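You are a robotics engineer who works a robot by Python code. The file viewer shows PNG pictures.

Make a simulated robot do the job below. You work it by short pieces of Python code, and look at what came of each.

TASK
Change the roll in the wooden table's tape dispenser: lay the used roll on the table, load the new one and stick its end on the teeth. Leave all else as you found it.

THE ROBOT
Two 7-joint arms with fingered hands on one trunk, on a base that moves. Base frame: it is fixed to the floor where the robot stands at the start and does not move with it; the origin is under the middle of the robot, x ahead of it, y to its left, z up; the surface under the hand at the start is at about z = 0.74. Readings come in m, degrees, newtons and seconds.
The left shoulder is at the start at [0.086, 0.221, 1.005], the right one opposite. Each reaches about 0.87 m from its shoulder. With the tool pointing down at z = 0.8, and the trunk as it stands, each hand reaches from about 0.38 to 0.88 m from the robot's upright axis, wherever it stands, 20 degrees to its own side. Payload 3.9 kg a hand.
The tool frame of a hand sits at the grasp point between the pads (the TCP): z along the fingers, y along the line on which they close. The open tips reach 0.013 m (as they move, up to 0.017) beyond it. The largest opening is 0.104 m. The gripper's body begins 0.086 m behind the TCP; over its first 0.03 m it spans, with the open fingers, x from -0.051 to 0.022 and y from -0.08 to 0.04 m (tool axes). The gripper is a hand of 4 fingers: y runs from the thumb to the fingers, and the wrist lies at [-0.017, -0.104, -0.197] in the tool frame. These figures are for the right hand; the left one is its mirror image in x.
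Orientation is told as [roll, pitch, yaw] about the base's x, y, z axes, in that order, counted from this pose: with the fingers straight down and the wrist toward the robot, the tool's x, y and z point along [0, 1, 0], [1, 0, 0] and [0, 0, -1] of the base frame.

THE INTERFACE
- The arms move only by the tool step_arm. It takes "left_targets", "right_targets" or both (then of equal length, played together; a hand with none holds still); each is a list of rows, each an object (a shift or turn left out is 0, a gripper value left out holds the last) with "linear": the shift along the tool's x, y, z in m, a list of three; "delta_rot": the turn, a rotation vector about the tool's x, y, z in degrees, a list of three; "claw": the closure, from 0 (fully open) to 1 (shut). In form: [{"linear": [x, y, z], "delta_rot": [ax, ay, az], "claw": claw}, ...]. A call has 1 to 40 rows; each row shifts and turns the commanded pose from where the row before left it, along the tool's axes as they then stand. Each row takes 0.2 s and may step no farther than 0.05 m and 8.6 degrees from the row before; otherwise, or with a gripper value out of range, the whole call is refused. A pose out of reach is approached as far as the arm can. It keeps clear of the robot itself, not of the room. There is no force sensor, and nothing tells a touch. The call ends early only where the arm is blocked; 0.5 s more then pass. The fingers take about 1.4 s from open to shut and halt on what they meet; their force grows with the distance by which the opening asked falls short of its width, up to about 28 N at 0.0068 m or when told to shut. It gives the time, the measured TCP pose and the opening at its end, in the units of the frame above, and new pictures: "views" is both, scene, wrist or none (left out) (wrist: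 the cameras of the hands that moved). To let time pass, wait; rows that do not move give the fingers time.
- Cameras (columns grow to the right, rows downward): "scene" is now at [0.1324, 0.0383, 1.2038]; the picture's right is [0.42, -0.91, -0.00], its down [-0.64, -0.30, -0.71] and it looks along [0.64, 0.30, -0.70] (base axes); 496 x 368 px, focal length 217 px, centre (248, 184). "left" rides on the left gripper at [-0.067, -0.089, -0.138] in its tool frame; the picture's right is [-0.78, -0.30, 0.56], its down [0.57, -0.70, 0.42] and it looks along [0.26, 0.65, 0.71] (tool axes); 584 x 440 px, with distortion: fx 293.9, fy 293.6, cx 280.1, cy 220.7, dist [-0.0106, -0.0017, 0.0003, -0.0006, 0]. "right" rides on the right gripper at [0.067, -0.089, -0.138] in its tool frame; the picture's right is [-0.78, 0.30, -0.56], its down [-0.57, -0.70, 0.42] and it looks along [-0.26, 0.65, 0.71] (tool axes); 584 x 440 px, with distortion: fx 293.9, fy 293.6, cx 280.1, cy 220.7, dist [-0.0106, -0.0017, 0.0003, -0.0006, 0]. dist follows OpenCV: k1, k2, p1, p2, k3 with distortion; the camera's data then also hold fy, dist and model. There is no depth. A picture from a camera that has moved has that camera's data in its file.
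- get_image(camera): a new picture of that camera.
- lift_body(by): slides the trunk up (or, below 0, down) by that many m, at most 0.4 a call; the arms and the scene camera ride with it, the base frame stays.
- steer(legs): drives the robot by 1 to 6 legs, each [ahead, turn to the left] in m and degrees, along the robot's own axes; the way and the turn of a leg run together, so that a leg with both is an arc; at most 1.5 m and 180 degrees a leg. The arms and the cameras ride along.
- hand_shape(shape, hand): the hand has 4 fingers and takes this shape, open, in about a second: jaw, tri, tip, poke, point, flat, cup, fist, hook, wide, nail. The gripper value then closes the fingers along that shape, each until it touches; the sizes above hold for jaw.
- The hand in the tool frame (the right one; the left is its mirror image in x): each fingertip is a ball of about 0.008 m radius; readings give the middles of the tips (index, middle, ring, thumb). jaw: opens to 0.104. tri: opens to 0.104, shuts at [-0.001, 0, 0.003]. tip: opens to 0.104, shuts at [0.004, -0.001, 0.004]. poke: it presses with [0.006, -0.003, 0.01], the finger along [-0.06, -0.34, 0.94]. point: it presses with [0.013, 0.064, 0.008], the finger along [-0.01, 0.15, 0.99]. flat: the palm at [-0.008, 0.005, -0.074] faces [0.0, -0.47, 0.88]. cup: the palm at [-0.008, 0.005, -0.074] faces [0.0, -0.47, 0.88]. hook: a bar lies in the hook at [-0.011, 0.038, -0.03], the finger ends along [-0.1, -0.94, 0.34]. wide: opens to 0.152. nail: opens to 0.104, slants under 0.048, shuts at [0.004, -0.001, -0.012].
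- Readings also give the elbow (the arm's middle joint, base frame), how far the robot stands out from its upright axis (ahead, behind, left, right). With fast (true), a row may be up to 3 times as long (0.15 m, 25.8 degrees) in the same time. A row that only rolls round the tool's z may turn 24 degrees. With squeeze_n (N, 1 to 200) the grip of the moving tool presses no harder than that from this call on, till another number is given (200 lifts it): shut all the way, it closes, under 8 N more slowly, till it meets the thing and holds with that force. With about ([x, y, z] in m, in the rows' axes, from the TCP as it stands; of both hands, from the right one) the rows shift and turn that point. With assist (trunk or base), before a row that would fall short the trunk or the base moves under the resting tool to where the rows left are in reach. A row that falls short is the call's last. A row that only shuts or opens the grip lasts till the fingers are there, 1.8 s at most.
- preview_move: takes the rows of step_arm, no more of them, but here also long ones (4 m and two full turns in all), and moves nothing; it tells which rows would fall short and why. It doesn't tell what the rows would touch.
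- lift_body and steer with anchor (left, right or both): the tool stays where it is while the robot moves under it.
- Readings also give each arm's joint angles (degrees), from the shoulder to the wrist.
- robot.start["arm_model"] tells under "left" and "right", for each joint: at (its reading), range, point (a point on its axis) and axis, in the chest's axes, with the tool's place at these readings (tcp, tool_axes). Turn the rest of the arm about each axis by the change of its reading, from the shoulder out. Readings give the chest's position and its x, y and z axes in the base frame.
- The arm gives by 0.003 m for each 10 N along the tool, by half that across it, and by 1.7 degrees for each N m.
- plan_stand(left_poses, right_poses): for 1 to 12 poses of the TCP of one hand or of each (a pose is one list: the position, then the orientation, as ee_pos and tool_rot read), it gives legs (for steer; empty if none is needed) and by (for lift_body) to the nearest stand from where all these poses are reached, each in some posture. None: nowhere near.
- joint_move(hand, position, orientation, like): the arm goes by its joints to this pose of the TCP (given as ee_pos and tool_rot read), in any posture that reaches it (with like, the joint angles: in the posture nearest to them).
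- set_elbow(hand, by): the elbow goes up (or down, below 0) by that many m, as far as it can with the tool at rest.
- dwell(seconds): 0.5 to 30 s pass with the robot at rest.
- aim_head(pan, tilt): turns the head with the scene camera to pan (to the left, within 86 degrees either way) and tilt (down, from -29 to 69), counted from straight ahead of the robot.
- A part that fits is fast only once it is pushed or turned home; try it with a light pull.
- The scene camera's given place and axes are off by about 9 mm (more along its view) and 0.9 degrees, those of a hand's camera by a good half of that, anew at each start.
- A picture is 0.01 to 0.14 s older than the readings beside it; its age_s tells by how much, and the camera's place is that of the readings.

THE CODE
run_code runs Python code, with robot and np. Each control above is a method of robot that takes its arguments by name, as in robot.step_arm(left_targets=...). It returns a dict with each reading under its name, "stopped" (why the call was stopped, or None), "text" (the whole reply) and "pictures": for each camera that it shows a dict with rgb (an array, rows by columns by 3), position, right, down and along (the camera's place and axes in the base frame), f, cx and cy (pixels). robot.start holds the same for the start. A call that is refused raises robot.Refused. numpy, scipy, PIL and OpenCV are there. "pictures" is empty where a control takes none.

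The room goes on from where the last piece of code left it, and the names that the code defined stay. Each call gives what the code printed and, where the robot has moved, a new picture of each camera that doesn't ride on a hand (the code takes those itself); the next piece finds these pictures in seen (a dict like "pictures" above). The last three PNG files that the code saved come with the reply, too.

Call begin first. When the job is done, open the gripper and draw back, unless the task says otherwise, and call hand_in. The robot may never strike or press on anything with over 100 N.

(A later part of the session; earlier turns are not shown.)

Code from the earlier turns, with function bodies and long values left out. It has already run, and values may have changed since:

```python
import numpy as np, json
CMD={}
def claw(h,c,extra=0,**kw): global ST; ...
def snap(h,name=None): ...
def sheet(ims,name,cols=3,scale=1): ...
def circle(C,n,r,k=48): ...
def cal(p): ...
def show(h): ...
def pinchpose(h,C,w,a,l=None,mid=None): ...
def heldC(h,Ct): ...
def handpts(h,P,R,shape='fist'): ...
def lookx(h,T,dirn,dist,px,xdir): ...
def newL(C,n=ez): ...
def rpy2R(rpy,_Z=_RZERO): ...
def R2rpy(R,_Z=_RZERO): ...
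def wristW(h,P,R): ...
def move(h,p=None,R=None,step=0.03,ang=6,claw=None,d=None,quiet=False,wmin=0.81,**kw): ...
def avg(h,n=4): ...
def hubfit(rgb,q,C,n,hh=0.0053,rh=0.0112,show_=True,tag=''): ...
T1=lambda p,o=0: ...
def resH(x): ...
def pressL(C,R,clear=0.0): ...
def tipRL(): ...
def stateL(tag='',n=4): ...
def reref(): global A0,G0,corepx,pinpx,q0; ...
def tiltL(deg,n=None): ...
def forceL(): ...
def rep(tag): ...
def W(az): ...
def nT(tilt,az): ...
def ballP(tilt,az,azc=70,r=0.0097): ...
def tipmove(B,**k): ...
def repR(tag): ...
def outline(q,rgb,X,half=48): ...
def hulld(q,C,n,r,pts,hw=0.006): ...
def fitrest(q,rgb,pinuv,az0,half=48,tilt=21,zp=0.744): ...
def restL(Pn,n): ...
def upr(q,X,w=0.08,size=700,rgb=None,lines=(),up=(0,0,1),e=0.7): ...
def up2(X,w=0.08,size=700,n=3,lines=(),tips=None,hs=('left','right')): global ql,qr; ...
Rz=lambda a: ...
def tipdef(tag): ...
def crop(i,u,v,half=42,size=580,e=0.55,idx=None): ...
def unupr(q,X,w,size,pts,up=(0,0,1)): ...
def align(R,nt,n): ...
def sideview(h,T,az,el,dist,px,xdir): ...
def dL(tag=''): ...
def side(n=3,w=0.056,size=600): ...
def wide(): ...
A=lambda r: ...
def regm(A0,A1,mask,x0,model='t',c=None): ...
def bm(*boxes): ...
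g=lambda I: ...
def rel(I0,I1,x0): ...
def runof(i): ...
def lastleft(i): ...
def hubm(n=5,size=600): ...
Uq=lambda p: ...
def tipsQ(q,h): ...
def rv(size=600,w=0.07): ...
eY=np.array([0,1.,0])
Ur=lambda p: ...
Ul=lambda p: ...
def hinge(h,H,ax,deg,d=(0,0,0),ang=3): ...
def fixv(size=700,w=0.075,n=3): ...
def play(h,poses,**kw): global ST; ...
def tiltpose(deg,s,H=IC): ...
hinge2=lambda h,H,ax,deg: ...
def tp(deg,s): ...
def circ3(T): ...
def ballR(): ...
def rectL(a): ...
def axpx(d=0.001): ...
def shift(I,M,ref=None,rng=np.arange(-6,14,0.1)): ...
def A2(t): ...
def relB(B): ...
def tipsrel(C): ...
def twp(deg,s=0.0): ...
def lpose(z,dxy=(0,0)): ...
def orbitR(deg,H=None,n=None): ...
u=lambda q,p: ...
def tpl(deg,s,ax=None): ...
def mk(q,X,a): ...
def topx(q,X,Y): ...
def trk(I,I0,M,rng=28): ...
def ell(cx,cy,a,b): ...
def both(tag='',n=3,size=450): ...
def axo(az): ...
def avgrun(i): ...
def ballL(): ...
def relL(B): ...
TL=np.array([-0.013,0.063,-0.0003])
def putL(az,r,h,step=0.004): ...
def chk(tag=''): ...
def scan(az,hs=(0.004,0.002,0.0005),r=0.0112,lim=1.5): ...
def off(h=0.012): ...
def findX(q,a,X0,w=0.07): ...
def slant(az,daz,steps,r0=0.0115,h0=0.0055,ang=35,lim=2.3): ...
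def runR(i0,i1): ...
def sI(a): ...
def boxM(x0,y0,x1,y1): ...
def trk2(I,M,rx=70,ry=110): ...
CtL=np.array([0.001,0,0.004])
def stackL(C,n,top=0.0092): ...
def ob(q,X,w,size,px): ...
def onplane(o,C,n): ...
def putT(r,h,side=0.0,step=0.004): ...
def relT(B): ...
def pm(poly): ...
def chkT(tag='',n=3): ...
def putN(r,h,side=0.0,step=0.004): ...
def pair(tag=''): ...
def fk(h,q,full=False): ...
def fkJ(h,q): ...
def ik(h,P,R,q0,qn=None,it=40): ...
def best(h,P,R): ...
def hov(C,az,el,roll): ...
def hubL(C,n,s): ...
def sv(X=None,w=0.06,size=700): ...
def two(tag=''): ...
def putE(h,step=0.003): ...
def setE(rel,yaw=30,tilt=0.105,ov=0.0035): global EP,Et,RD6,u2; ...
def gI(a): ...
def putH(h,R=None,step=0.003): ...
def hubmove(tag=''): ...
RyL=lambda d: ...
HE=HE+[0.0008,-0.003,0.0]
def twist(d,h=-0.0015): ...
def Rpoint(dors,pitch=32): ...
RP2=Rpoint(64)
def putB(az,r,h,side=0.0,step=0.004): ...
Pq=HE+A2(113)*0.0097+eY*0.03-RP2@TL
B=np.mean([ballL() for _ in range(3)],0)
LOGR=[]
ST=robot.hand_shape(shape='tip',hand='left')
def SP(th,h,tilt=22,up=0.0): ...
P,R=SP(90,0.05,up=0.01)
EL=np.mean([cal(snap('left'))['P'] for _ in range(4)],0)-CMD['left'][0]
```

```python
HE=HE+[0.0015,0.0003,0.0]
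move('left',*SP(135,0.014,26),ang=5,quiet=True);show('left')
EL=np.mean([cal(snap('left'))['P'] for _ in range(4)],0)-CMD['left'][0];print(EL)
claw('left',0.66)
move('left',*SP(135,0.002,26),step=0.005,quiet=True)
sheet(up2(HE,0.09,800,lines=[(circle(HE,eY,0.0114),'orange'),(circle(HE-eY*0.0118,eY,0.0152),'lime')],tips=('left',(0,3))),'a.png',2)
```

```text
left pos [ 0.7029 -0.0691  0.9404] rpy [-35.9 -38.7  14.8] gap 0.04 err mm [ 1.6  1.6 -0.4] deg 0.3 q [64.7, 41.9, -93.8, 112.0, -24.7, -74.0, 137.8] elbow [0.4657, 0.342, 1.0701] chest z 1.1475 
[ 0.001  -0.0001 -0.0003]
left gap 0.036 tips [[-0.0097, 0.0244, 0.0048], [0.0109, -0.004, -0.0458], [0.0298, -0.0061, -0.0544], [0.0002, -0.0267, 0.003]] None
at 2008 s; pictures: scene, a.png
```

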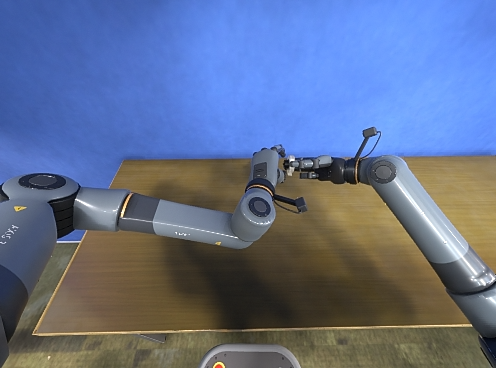

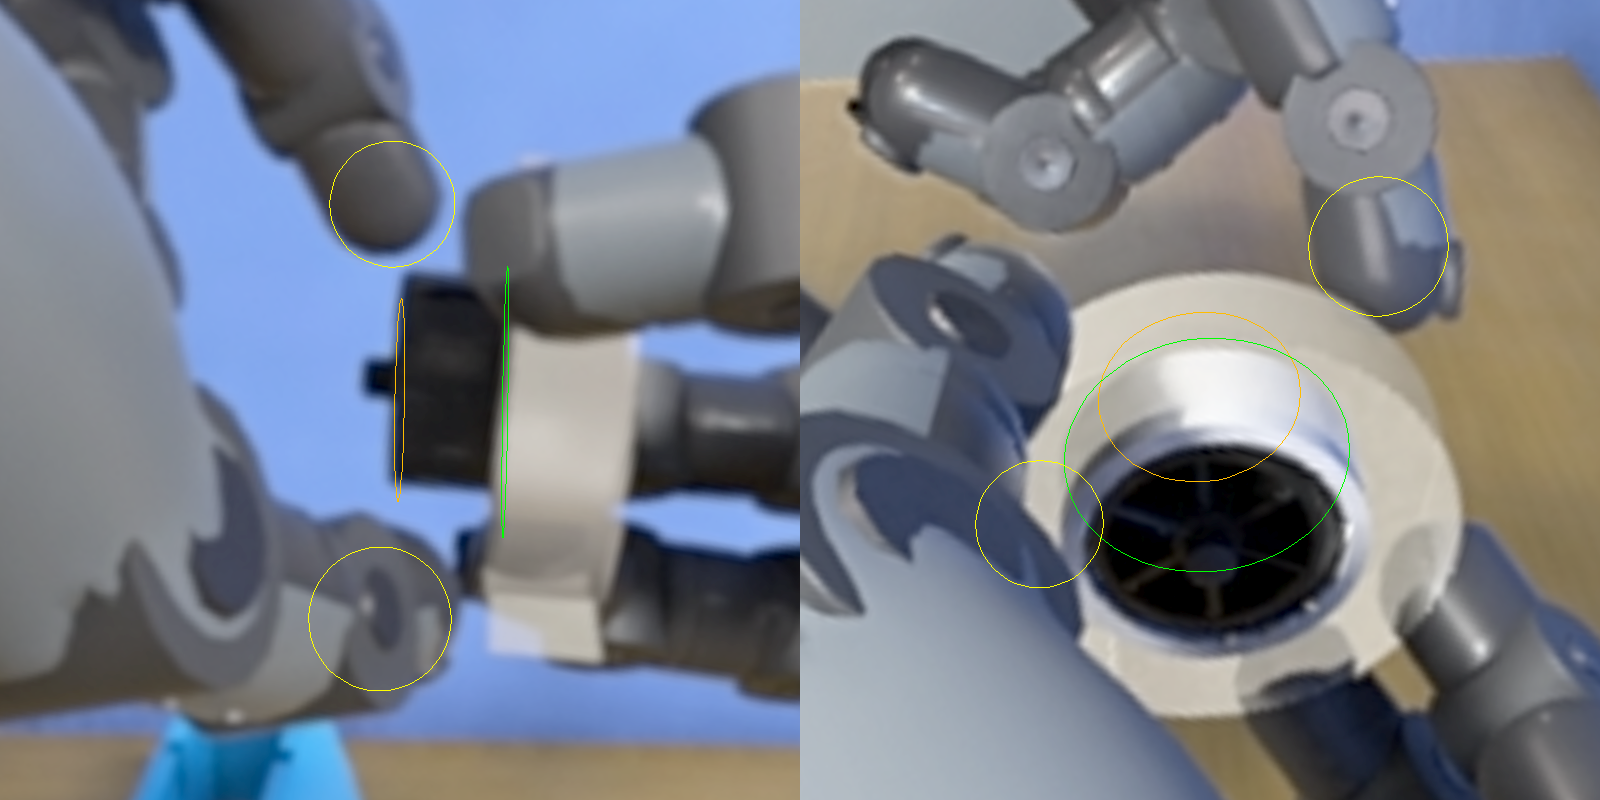

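```python
HE=HE+[0.0003,0,0.0012]
move('left',*SP(135,-0.0035,26),step=0.003,quiet=True)
LOG=[];LOGR=[];hubmove('open')
claw('left',0.76);claw('left',1.0,extra=2,squeeze_n=14);hubmove('pinched')
for h in(-0.001,0.002):
    move('left',*SP(135,h,26),step=0.002,quiet=True);s,e,r=hubmove('h %.1f'%(h*1000))
sheet(LOG+LOGR,'a.png',4)
```

```text
open errR [ 0.5 -0.7  0.5] errL [-0.8 -0.1  0.4] hub rel core: side 0.00 up -0.00 (0.88) | core [-0.27 -0.07] (0.98)
left gap 0.0235 tips [[-0.0081, 0.017, 0.0036], [0.0107, -0.004, -0.0518], [0.0299, -0.0069, -0.0596], [0.0, -0.0205, 0.0032]] None
left gap 0.0213 tips [[-0.0083, 0.0158, 0.0039], [0.0105, -0.002, -0.0564], [0.03, -0.0035, -0.0642], [-0.0005, -0.0191, 0.0033]] None
pinched errR [ 0.6 -0.7  0.6] errL [-1.  -0.   0.4] hub rel core: side 0.00 up -0.22 (0.87) | core [-0.13 -0.2 ] (0.96)
h -1.0 errR [-0.1 -0.2  0.7] errL [-0.1 -0.5  0.7] hub rel core: side 0.00 up -0.22 (0.87) | core [-0.2  0. ] (0.97)
h 2.0 errR [0.2 0.4 1. ] errL [-1.9 -2.9  0.1] hub rel core: side -0.13 up -0.22 (0.87) | core [-0.2  0.2] (0.96)
at 2013 s; pictures: scene, a.png
```

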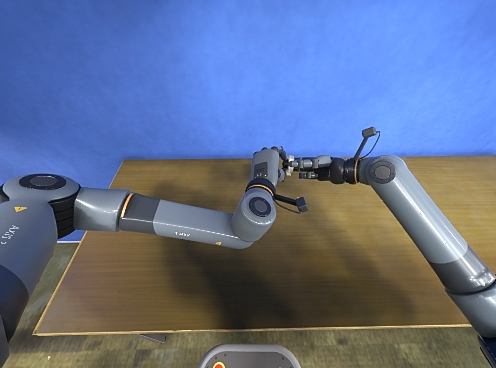

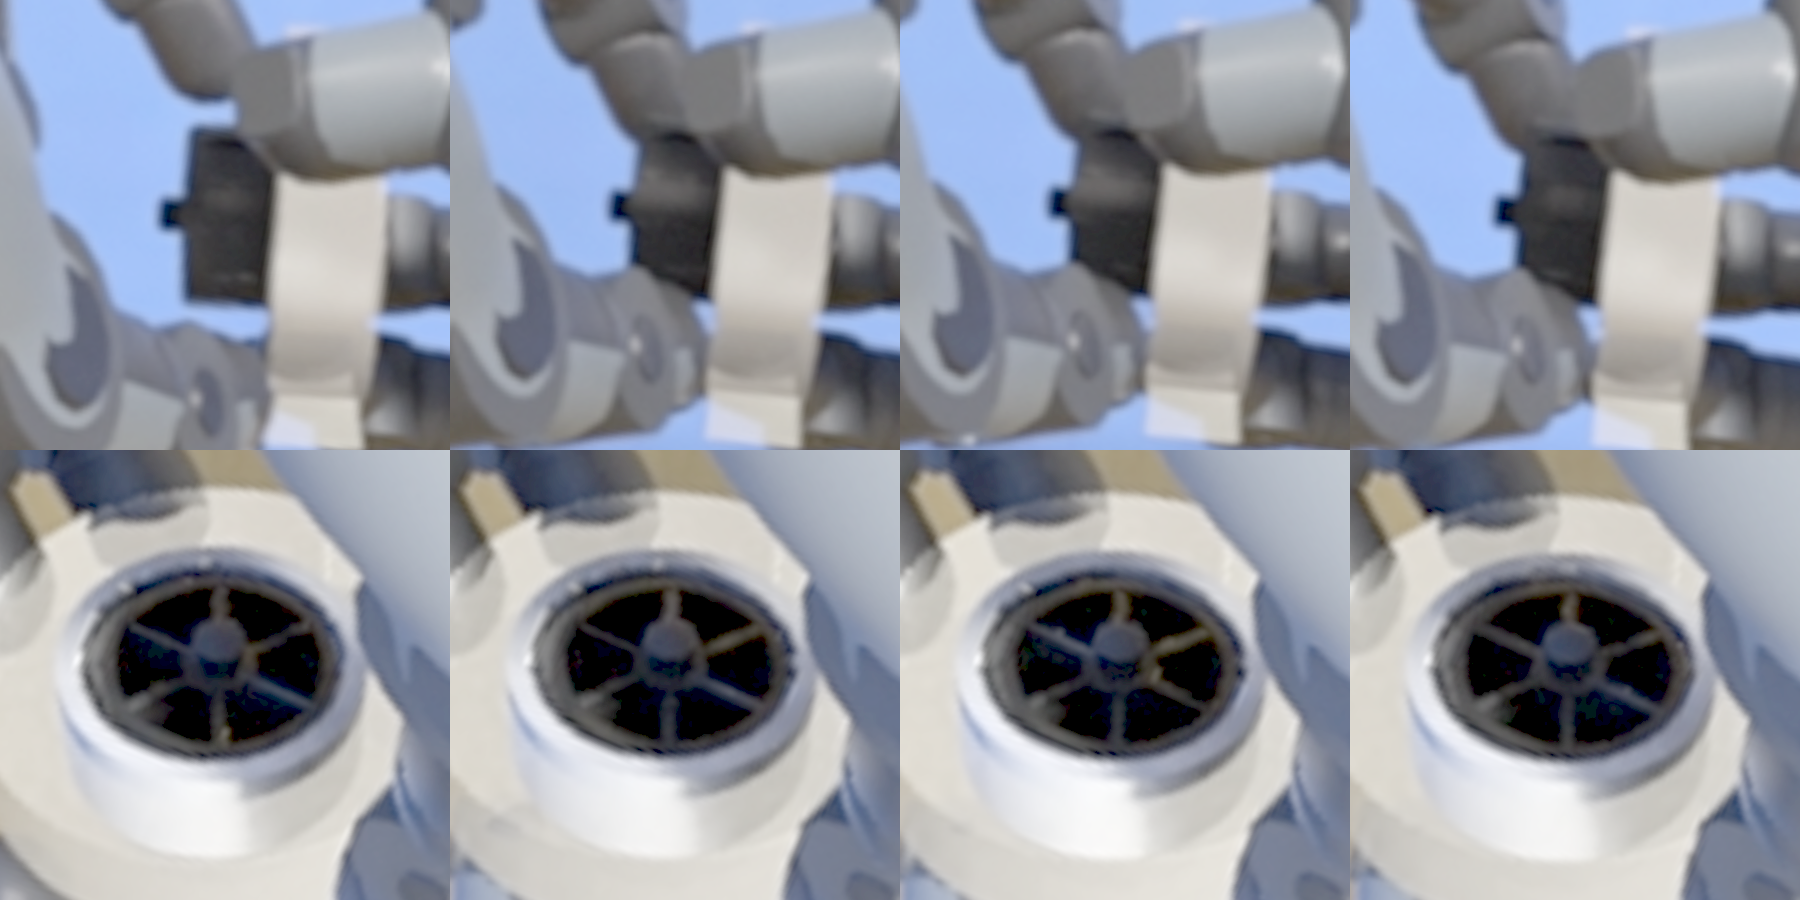

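```python
LOG=[];LOGR=[]
move('left',*SP(135,-0.003,26),step=0.002,quiet=True)
for th in(128,121,114):
    move('left',*SP(th,-0.003,26),ang=2.5,quiet=True);s,e,r=hubmove('th %d'%th)
print(ST['left_fingertips'],ST['left_finger_gap'])
sheet(LOG+LOGR,'a.png',3,1.2)
```

```text
th 128 errR [ 0.  -1.1  0.8] errL [-1.  -0.6  0. ] hub rel core: side 0.00 up -0.33 (0.89) | core [-0.2  0. ] (0.97)
th 121 errR [ 0.1 -1.2  0.7] errL [-0.6 -0.5  0.2] hub rel core: side -0.07 up -0.11 (0.90) | core [-0.07  0.07] (0.96)
th 114 errR [ 0.1 -1.1  0.8] errL [-1.4 -0.5  0.5] hub rel core: side 0.00 up -0.22 (0.88) | core [-0.07 -0.07] (0.96)
[[-0.0074, 0.0162, 0.0029], [0.0105, -0.002, -0.0564], [0.0299, -0.0049, -0.0643], [0.0014, -0.0185, 0.0035]] 0.0204
at 2017 s; pictures: scene, a.png
```

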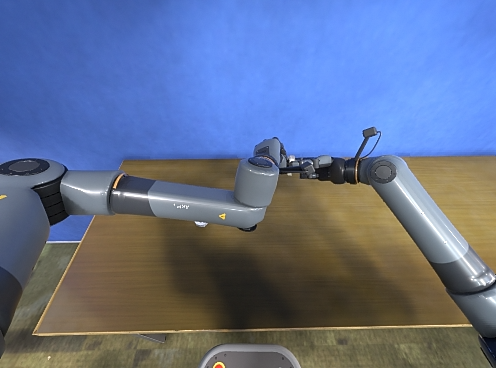

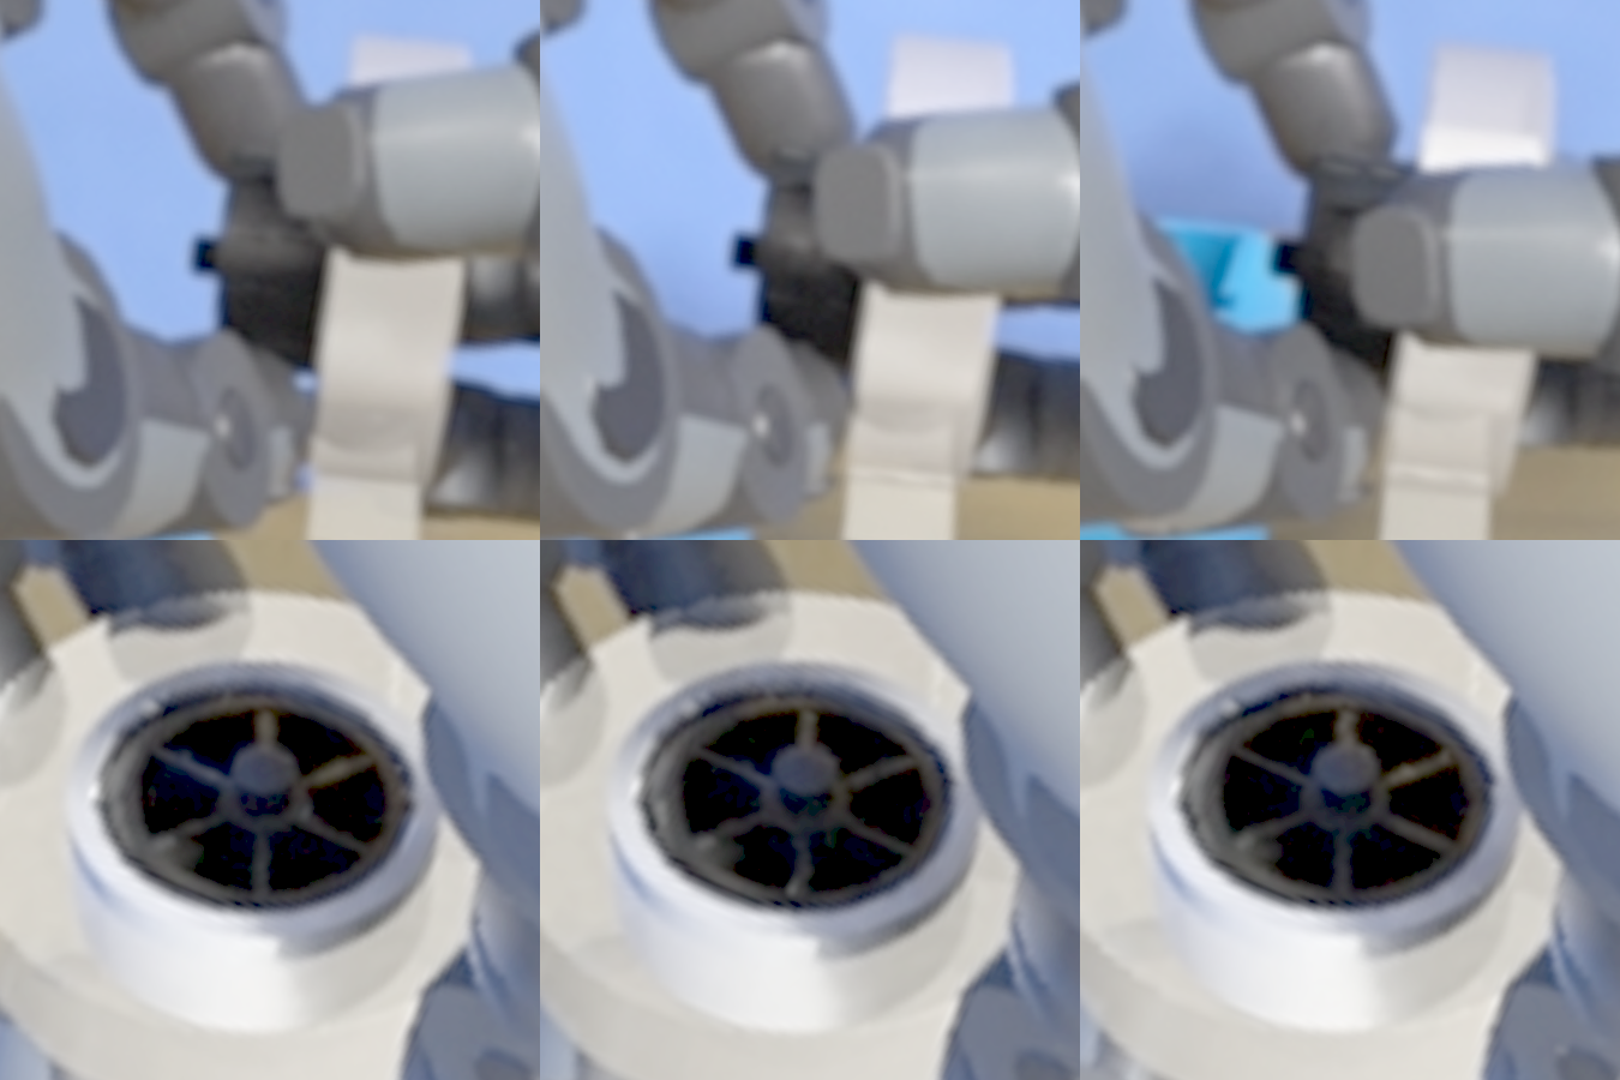

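```python
move('left',*SP(135,-0.003,26),ang=3,quiet=True)
claw('right',1.0,extra=1,squeeze_n=26)
LOG=[];LOGR=[];hubmove('start')
def SPv(h,v,az=233): 
    P,R=SP(135,h,26);move('left',P+A2(az)*v,R,step=0.002,quiet=True)
for v in(0.002,0.004,-0.003):
    SPv(-0.003,v);s,e,r=hubmove('v %.1f'%(v*1000))
SPv(-0.003,0)
sheet(LOG+LOGR,'a.png',4)
```

```text
right gap 0.0355 tips [[0.0094, 0.0278, 0.0042], [-0.0113, 0.0259, 0.0044], [-0.0305, -0.0031, -0.0655], [0.0001, -0.0302, 0.0034]] None
start errR [ 1.  -0.8  0.8] errL [-0.5 -0.2  0.6] hub rel core: side -0.07 up -0.33 (0.87) | core [-0.27 -0.33] (0.95)
v 2.0 errR [ 1.  -0.9  0.7] errL [-0.7 -0.1  0.6] hub rel core: side -0.07 up -0.22 (0.90) | core [-0.2  -0.33] (0.96)
v 4.0 errR [ 0.3 -1.5  0.4] errL [-0.5 -0.1  1.3] hub rel core: side -0.13 up -0.22 (0.91) | core [-0.13 -0.27] (0.97)
v -3.0 errR [ 1.  -0.8  1.1] errL [-0.9 -0.9  0.2] hub rel core: side 0.00 up -0.33 (0.87) | core [-0.53 -0.33] (0.94)
at 2024 s; pictures: scene, a.png
```

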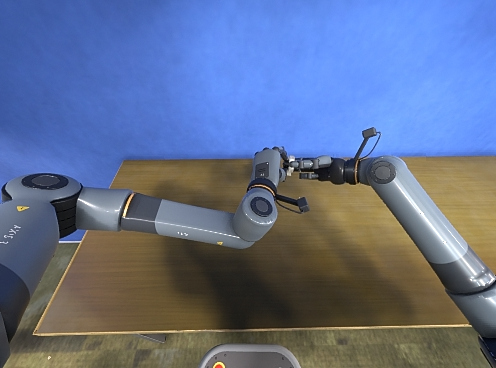

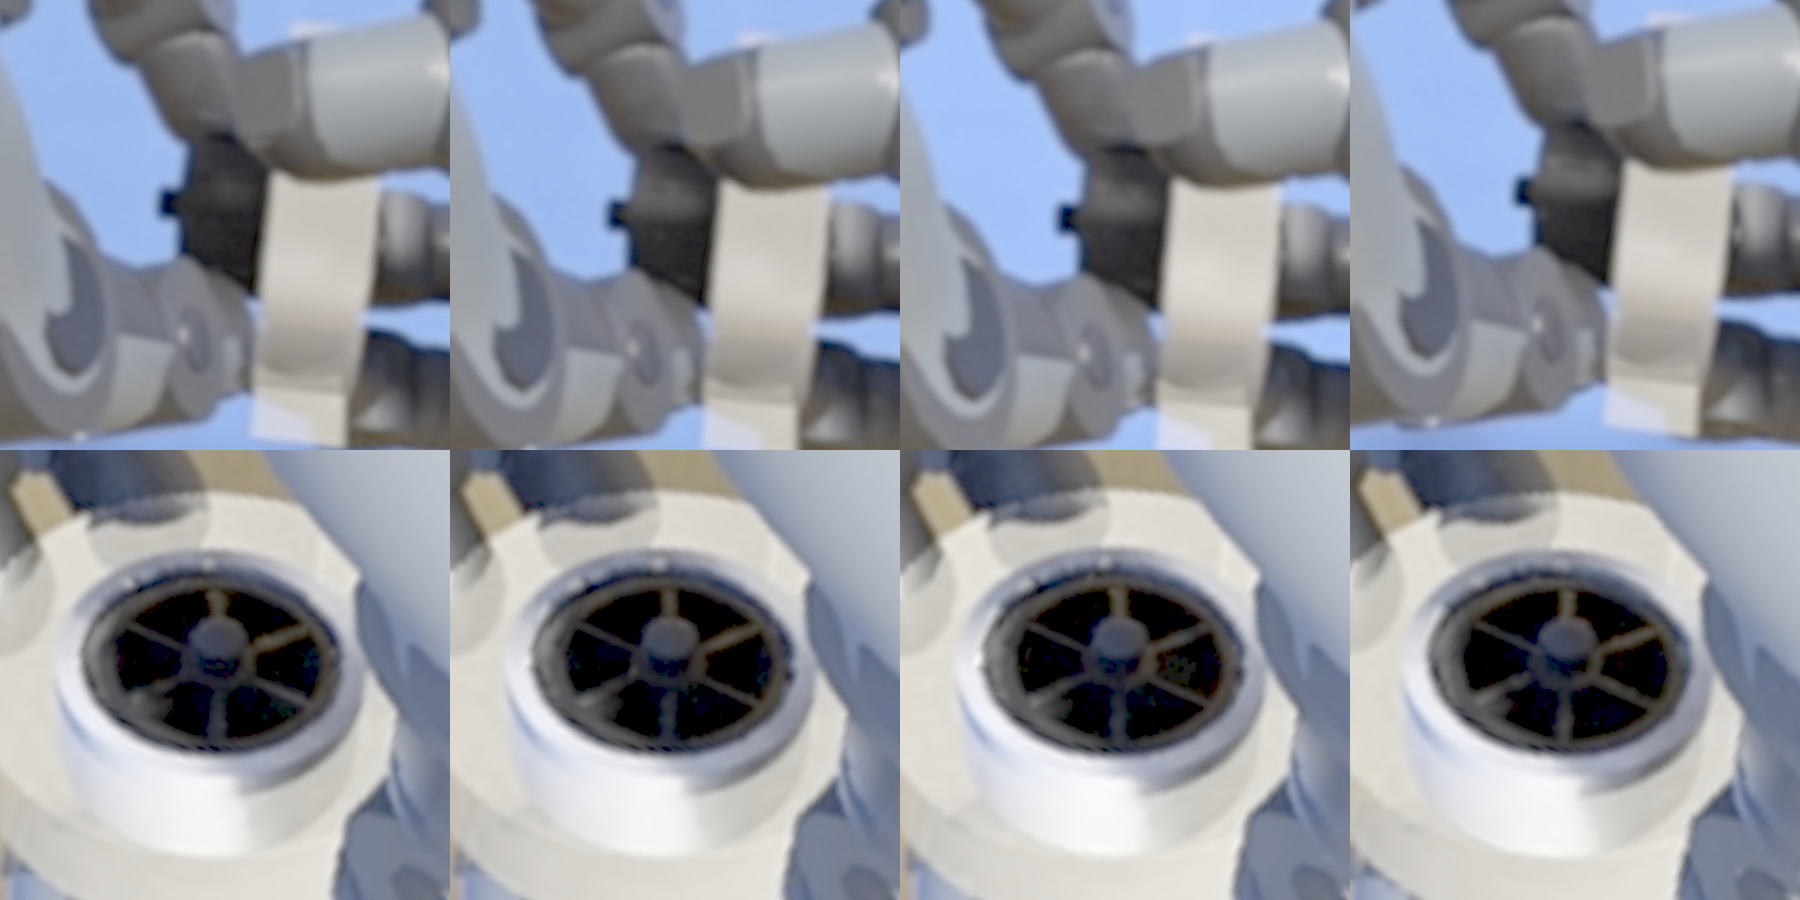

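```python
LOG=[];LOGR=[]
for v in(0.006,0.008,-0.005,-0.008):
    SPv(-0.003,v);s,e,r=hubmove('v %.1f'%(v*1000))
SPv(-0.003,0)
sheet(LOG+LOGR,'a.png',4)
```

```text
v 6.0 errR [-0.5 -0.2 -0.1] errL [-0.5  0.2  1.3] hub rel core: side 0.00 up -0.11 (0.91) | core [-0.33 -0.47] (0.98)
v 8.0 errR [-0.5  0.  -0.2] errL [1.4 0.1 3.4] hub rel core: side -0.07 up -0.11 (0.89) | core [-0.13 -0.67] (0.98)
v -5.0 errR [ 0.7 -0.8  1.7] errL [-1.3 -0.5 -0.6] hub rel core: side -0.13 up -0.33 (0.84) | core [-0.87 -0.53] (0.94)
v -8.0 errR [ 2.  -1.7  3.6] errL [-1.5 -0.8 -1.3] hub rel core: side -0.13 up -0.44 (0.84) | core [-1.   -0.47] (0.93)
at 2030 s; pictures: scene, a.png
```

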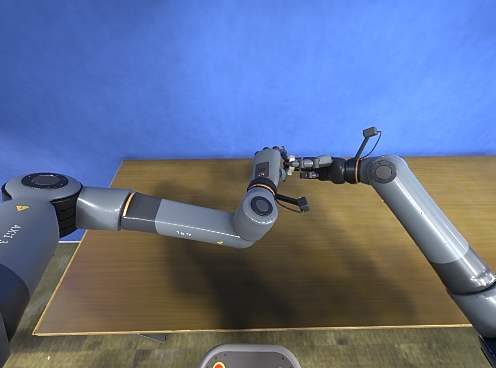

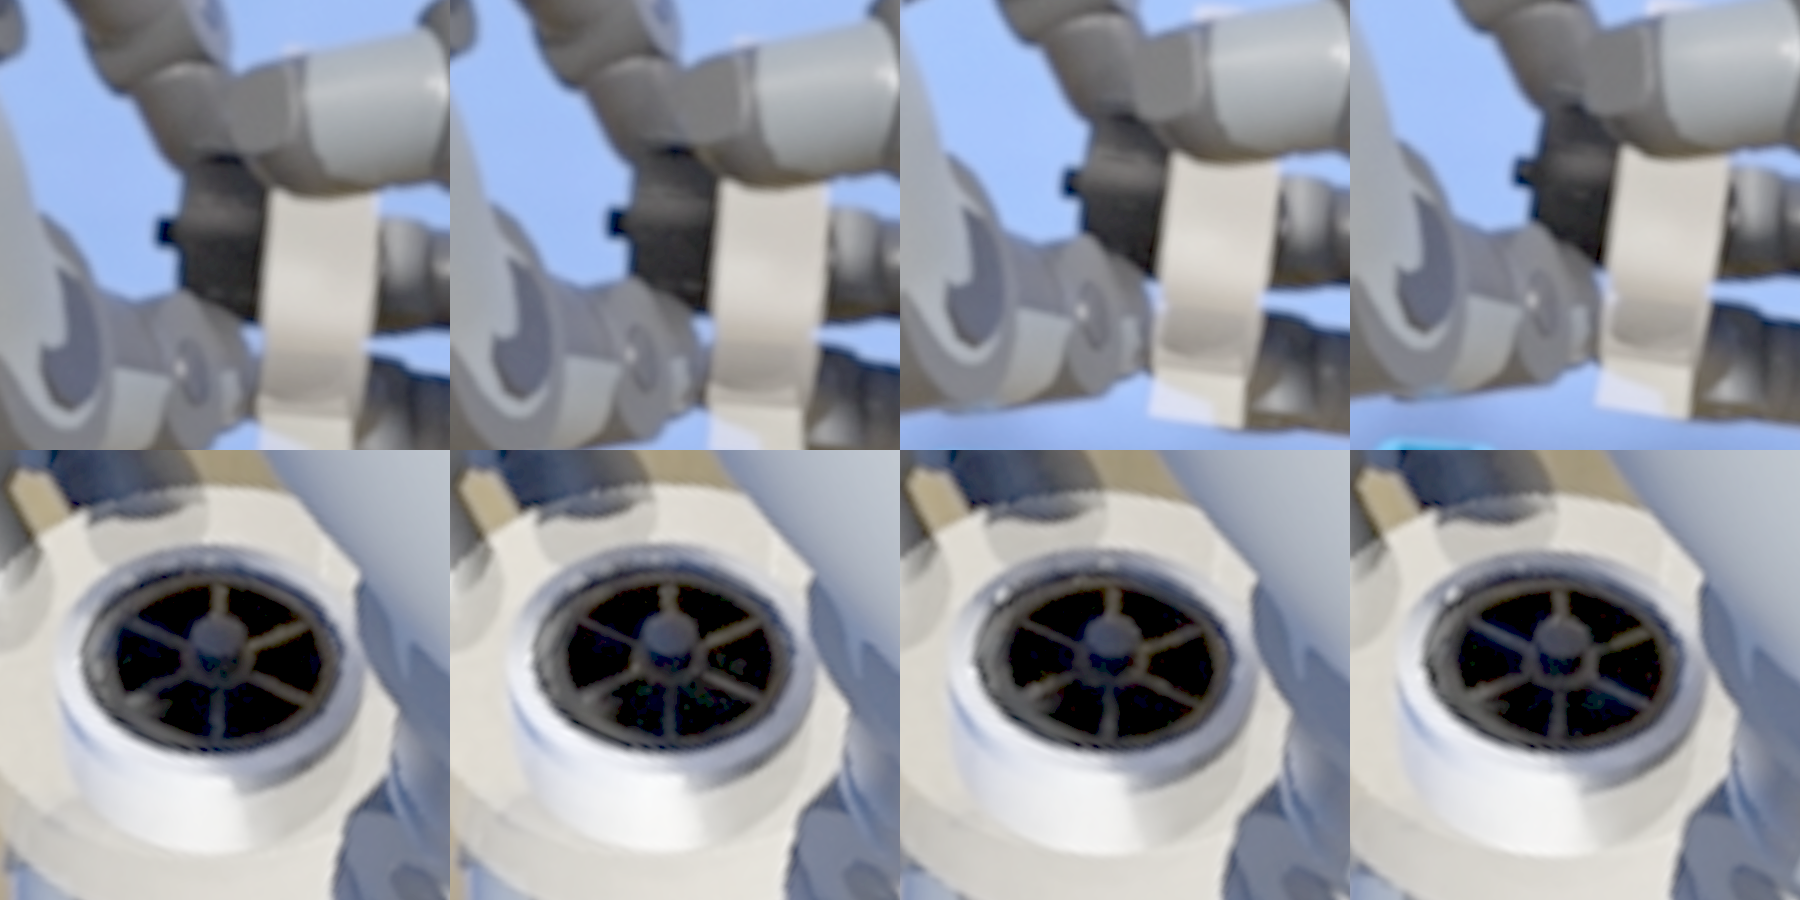

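```python
claw('left',0.66);move('left',*SP(135,0.02,26),step=0.006,quiet=True);claw('right',1.0,extra=1,squeeze_n=14)
move('left',*SP(135,0.06,26),step=0.02,quiet=True)
ST=robot.hand_shape(shape='tri',hand='left');claw('left',0.34)
RL25=rpy2R([-90,-26,0])
move('left',[0.70,-0.02,0.94],[-60,-35,0],quiet=True);show('left')
move('left',[0.70,-0.04,0.94],RL25,quiet=True);show('left')
CRl=HE-eY*0.018-A2(233)*0.0008    # roll centre, left frame
move('left',CRl+eY*0.03-RL25@CtL-EL,RL25,step=0.015,quiet=True);show('left')
EL=np.mean([cal(snap('left'))['P'] for _ in range(4)],0)-CMD['left'][0];print(EL)
move('left',CRl+eY*0.016-RL25@CtL-EL,RL25,step=0.008,quiet=True)
sheet(up2(CRl,0.11,800,lines=newL(CRl,eY),tips=('left',(0,1,3))),'a.png',2)
```

```text
left gap 0.0366 tips [[-0.0096, 0.0242, 0.0042], [0.0103, -0.0031, -0.0464], [0.0308, -0.0072, -0.0549], [-0.0002, -0.0294, 0.0028]] None
right gap 0.0379 tips [[0.0094, 0.0278, 0.0042], [-0.0116, 0.0262, 0.0042], [-0.0305, -0.0031, -0.0655], [-0.0004, -0.0301, 0.0032]] None
left gap 0.0685 tips [[-0.0115, 0.0426, 0.0038], [0.0115, 0.042, 0.0042], [0.03, -0.0073, -0.0542], [-0.0019, -0.0434, 0.0031]] None
left pos [ 0.7019 -0.0193  0.9394] rpy [-59.6 -34.9   0. ] gap 0.0684 err mm [ 1.9  0.7 -0.6] deg 0.41 q [10.0, 26.2, -27.0, 98.3, -77.7, 13.0, 151.2] elbow [0.2798, 0.3353, 0.8901] chest z 1.147 
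left pos [ 0.7016 -0.0392  0.9394] rpy [-90.  -25.8  -0.1] gap 0.0684 err mm [ 1.6  0.8 -0.6] deg 0.22 q [11.8, 12.2, -24.8, 81.8, -42.1, 35.0, 130.3] elbow [0.2894, 0.2666, 0.8718] chest z 1.1465 
left pos [ 0.7029 -0.0759  0.9425] rpy [-89.7 -25.9  -0.1] gap 0.0684 err mm [ 2.4 -1.4 -0.9] deg 0.29 q [13.7, 9.9, -28.3, 80.7, -40.1, 31.2, 127.0] elbow [0.2993, 0.256, 0.8781] chest z 1.1466 
[ 0.0012 -0.0016 -0.0003]
at 2042 s; pictures: scene, a.png
```

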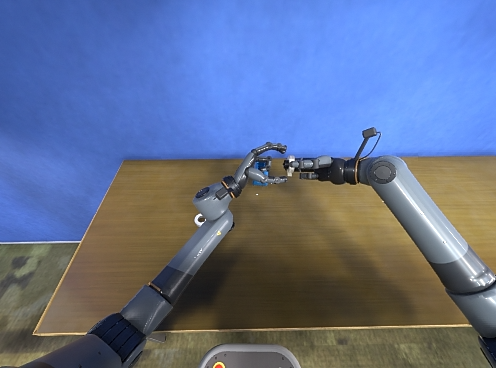

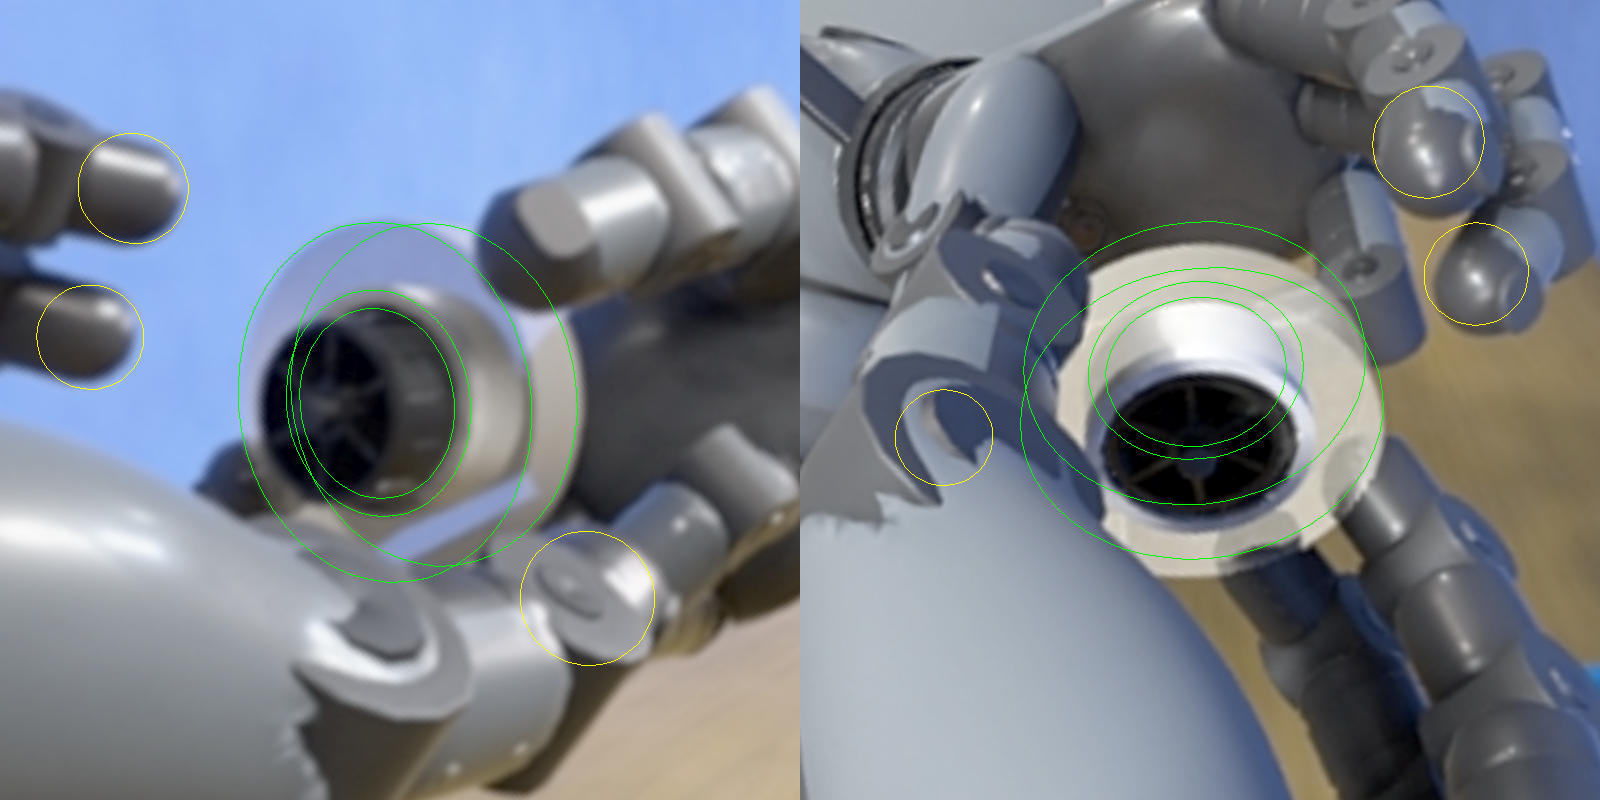

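```python
CRl=CRl+[-0.0004,-0.0005,0.0003]
move('left',CRl-RL25@CtL-EL,RL25,step=0.005,quiet=True);show('left');show('right')
claw('left',0.46)
sheet(up2(CRl,0.11,800,lines=newL(CRl,eY),tips=('left',(0,1,3))),'a.png',2)
```

```text
left pos [ 0.7012 -0.104   0.9427] rpy [-89.7 -25.9  -0.1] gap 0.0684 err mm [ 1.3 -0.5 -1. ] deg 0.29 q [14.8, 6.7, -29.7, 79.0, -40.3, 29.3, 124.9] elbow [0.3027, 0.2379, 0.8778] chest z 1.1466 
right pos [ 0.7012 -0.1121  0.9398] rpy [90.1 44.9  0.3] gap 0.0392 err mm [ 1.2 -2.1 -0.2] deg 0.26 q [11.3, 42.8, -11.8, 114.0, 84.4, -54.7, 89.9] elbow [0.282, -0.4125, 0.9426] chest z 1.1466 
left gap 0.054 tips [[-0.0102, 0.0355, 0.0047], [0.0106, 0.0349, 0.0044], [0.0304, -0.0076, -0.0549], [0.0008, -0.0344, 0.0028]] None
at 2045 s; pictures: scene, a.png
```

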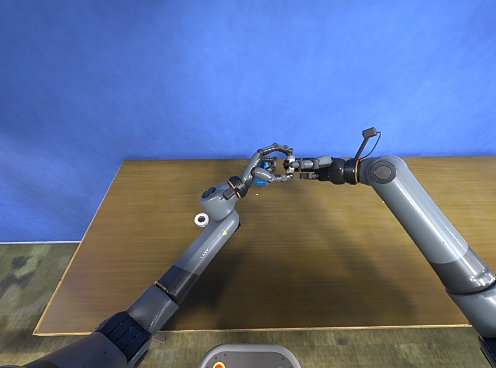

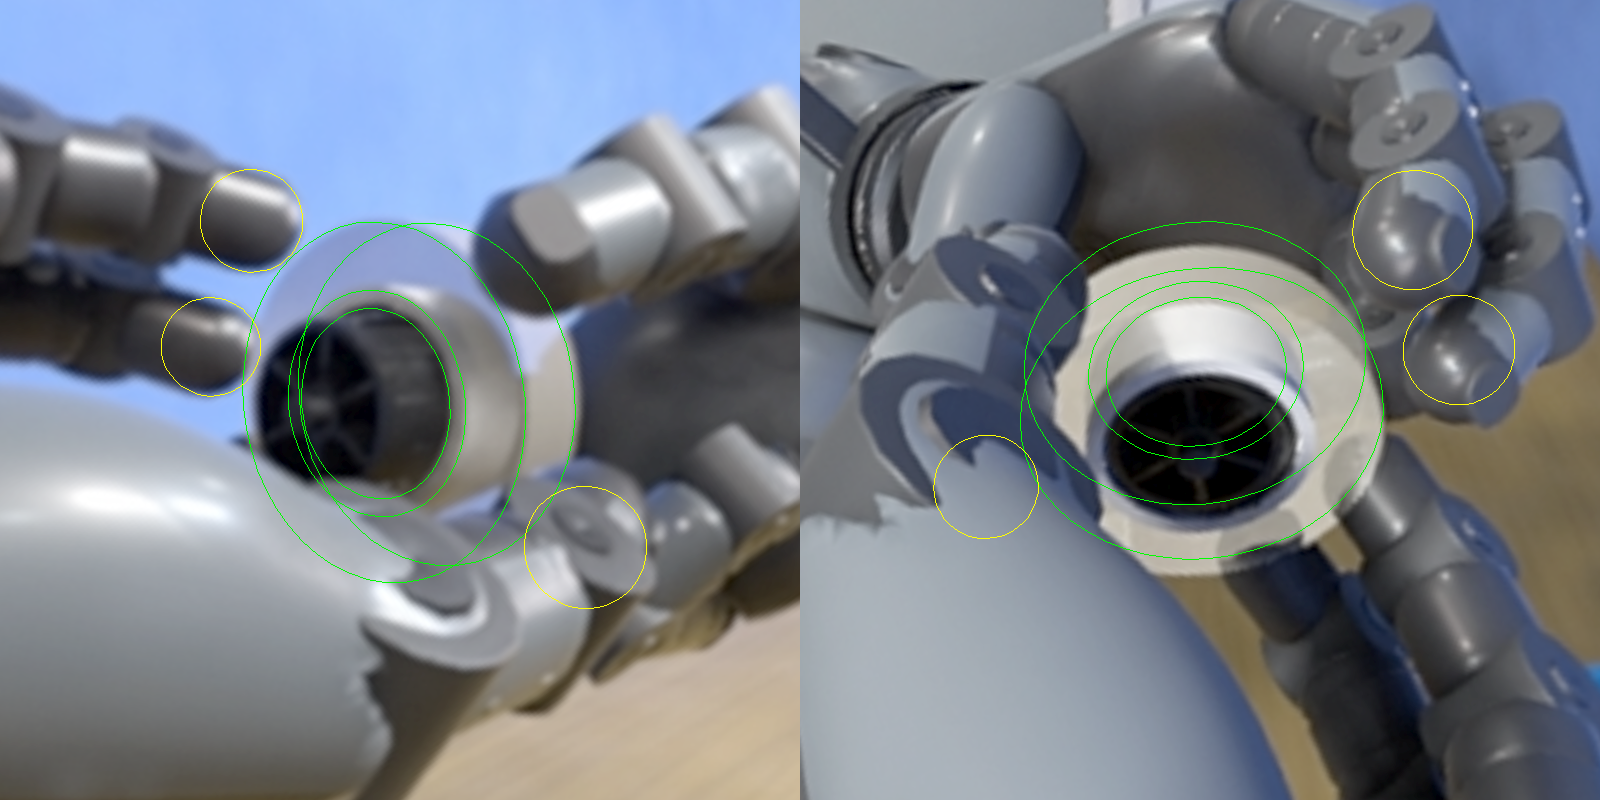

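```python
claw('left',1.0,extra=2,squeeze_n=12);r=tipRL();print(r);show('left');show('right')
ims=up2(CRl,0.11,700,lines=newL(heldC('left',CtL),eY))
if 29<r<31.5:
    claw('right',0.53);claw('right',0.45);claw('right',0.34)
    C=heldC('left',CtL);ims+=up2(C,0.11,700,lines=newL(C,eY))
sheet(ims,'a.png',2)
```

```text
left gap 0.0397 tips [[-0.0085, 0.0265, 0.0047], [0.0113, 0.0259, 0.0042], [0.0299, -0.0069, -0.0616], [-0.0001, -0.0318, 0.0028]] None
29.9
left pos [ 0.7015 -0.1038  0.9425] rpy [-89.7 -25.9  -0.1] gap 0.0397 err mm [ 1.6 -0.3 -1.2] deg 0.29 q [14.8, 6.6, -29.7, 78.9, -40.3, 29.3, 124.9] elbow [0.3005, 0.2349, 0.8739] chest z 1.1466 
right pos [ 0.7011 -0.1121  0.9401] rpy [90.1 44.9  0.3] gap 0.0385 err mm [ 1.1 -2.1  0.1] deg 0.26 q [11.3, 42.8, -11.7, 114.0, 84.4, -54.7, 90.0] elbow [0.282, -0.4125, 0.9426] chest z 1.1466 
right gap 0.0495 tips [[0.0098, 0.0311, 0.0038], [-0.011, 0.0327, 0.0053], [-0.0297, -0.0052, -0.0605], [-0.0004, -0.0338, 0.0035]] None
right gap 0.0565 tips [[0.0099, 0.0363, 0.0043], [-0.0109, 0.036, 0.0042], [-0.0299, -0.0069, -0.0535], [-0.0002, -0.0367, 0.0026]] None
right gap 0.0682 tips [[0.0113, 0.0423, 0.0041], [-0.0105, 0.0426, 0.0045], [-0.0299, -0.0069, -0.0535], [-0.0005, -0.0416, 0.003]] None
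at 2049 s; pictures: scene, a.png
```

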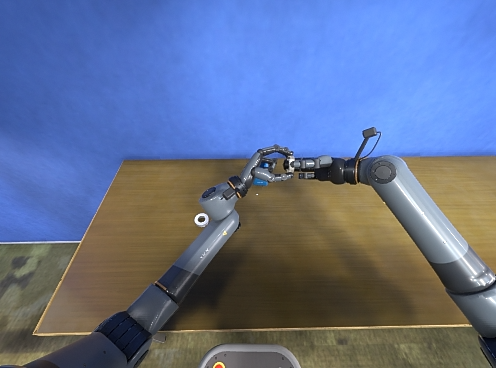

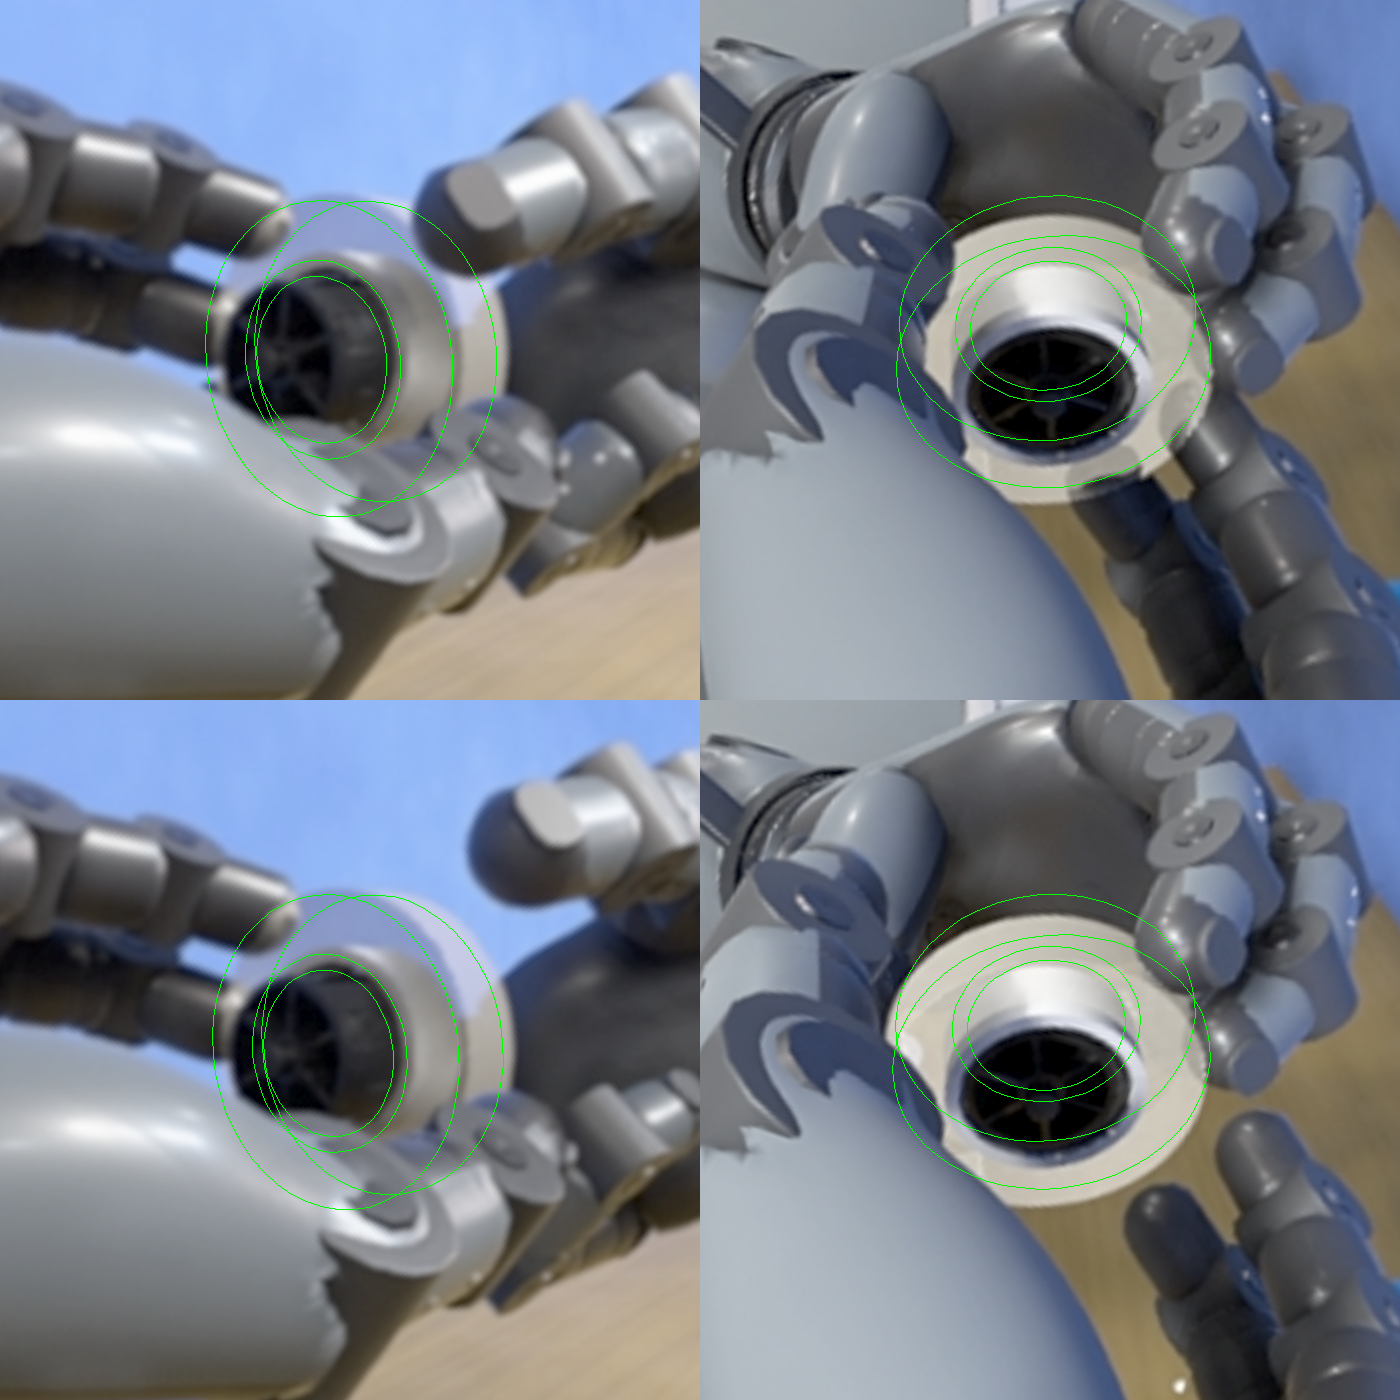

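```python
move('right',d=-eY*0.04,step=0.01,quiet=True)
move('right',d=-eY*0.04,step=0.02,quiet=True)
ST=robot.hand_shape(shape='fist',hand='right')
C=heldC('left',CtL);Fc=C-eY*0.006
for xd in([1,0,1],[0,0,1],[1,0,0]):
    P,R=lookx('right',Fc,eY,0.105,(150,150),xd);hp=handpts('right',P,R)
    print(xd,P,np.round(R2rpy(R)),wristW('right',P,R),'fist',hp.min(0),hp.max(0),ik('right',P,R,ST['right_joint angles'])[:2])
```

```text
[1, 0, 1] [ 0.623  -0.0849  0.8925] [116.  40.  53.] [ 0.6706 -0.3029  0.881 ] fist [ 0.5688 -0.2255  0.7871] [ 0.7334 -0.0613  0.9424] (array([ 34.1836,  52.6581, -43.7823,  81.982 , 148.6514, -71.214 ,
        38.1273]), np.float64(5.796618431198172e-16))
[0, 0, 1] [ 0.6807 -0.0849  0.8511] [81.  7. 38.] [ 0.7225 -0.3029  0.8767] fist [ 0.6464 -0.2255  0.7975] [ 0.7941 -0.0613  0.9053] (array([ 41.3469,  43.9068, -43.6299,  65.7498, 142.0628, -69.9224,
        -5.575 ]), np.float64(2.264450423856183e-15))
[1, 0, 0] [ 0.6114 -0.0849  0.9625] [180.  51. 101.] [ 0.637  -0.3029  0.9208] fist [ 0.5578 -0.2255  0.8491] [ 0.6656 -0.0613  0.9969] (array([ 30.6567,  61.0597, -40.8717,  94.3191, 160.5052, -70.4732,
        82.4541]), np.float64(4.670002855875927e-16))
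at 2053 s; pictures: scene
```

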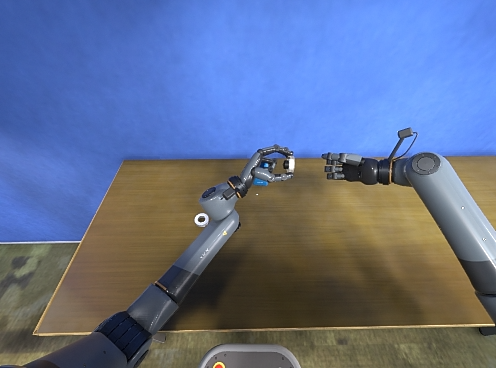

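```python
P,R=lookx('right',Fc,eY,0.12,(120,130),[0,0,1]);hp=handpts('right',P,R);print(P,R2rpy(R),hp.min(0),hp.max(0))
move('right',P-eY*0.06,R,quiet=True);move('right',P,R,step=0.015,quiet=True);show('right')
ar,qr=avg('right',8);Fr=Fc+[0.001,-0.002,-0.002]
sheet([upr(qr,Fr,0.085,900,ar,e=0.5),upr(qr,Fr,0.036,900,ar,e=0.45)],'a.png',2)
```

```text
[ 0.6812 -0.1089  0.8391] [76.9652 10.1483 37.2741] [ 0.6467 -0.2512  0.785 ] [ 0.7943 -0.0831  0.9047]
right pos [ 0.6807 -0.1104  0.8398] rpy [77.2 10.2 37.4] gap 0.0 err mm [-0.5 -1.5  0.7] deg 0.25 q [29.3, 27.5, -10.1, 69.3, 104.3, -85.9, 7.0] elbow [0.3759, -0.3384, 0.9389] chest z 1.1466
at 2056 s; pictures: scene, a.png
```

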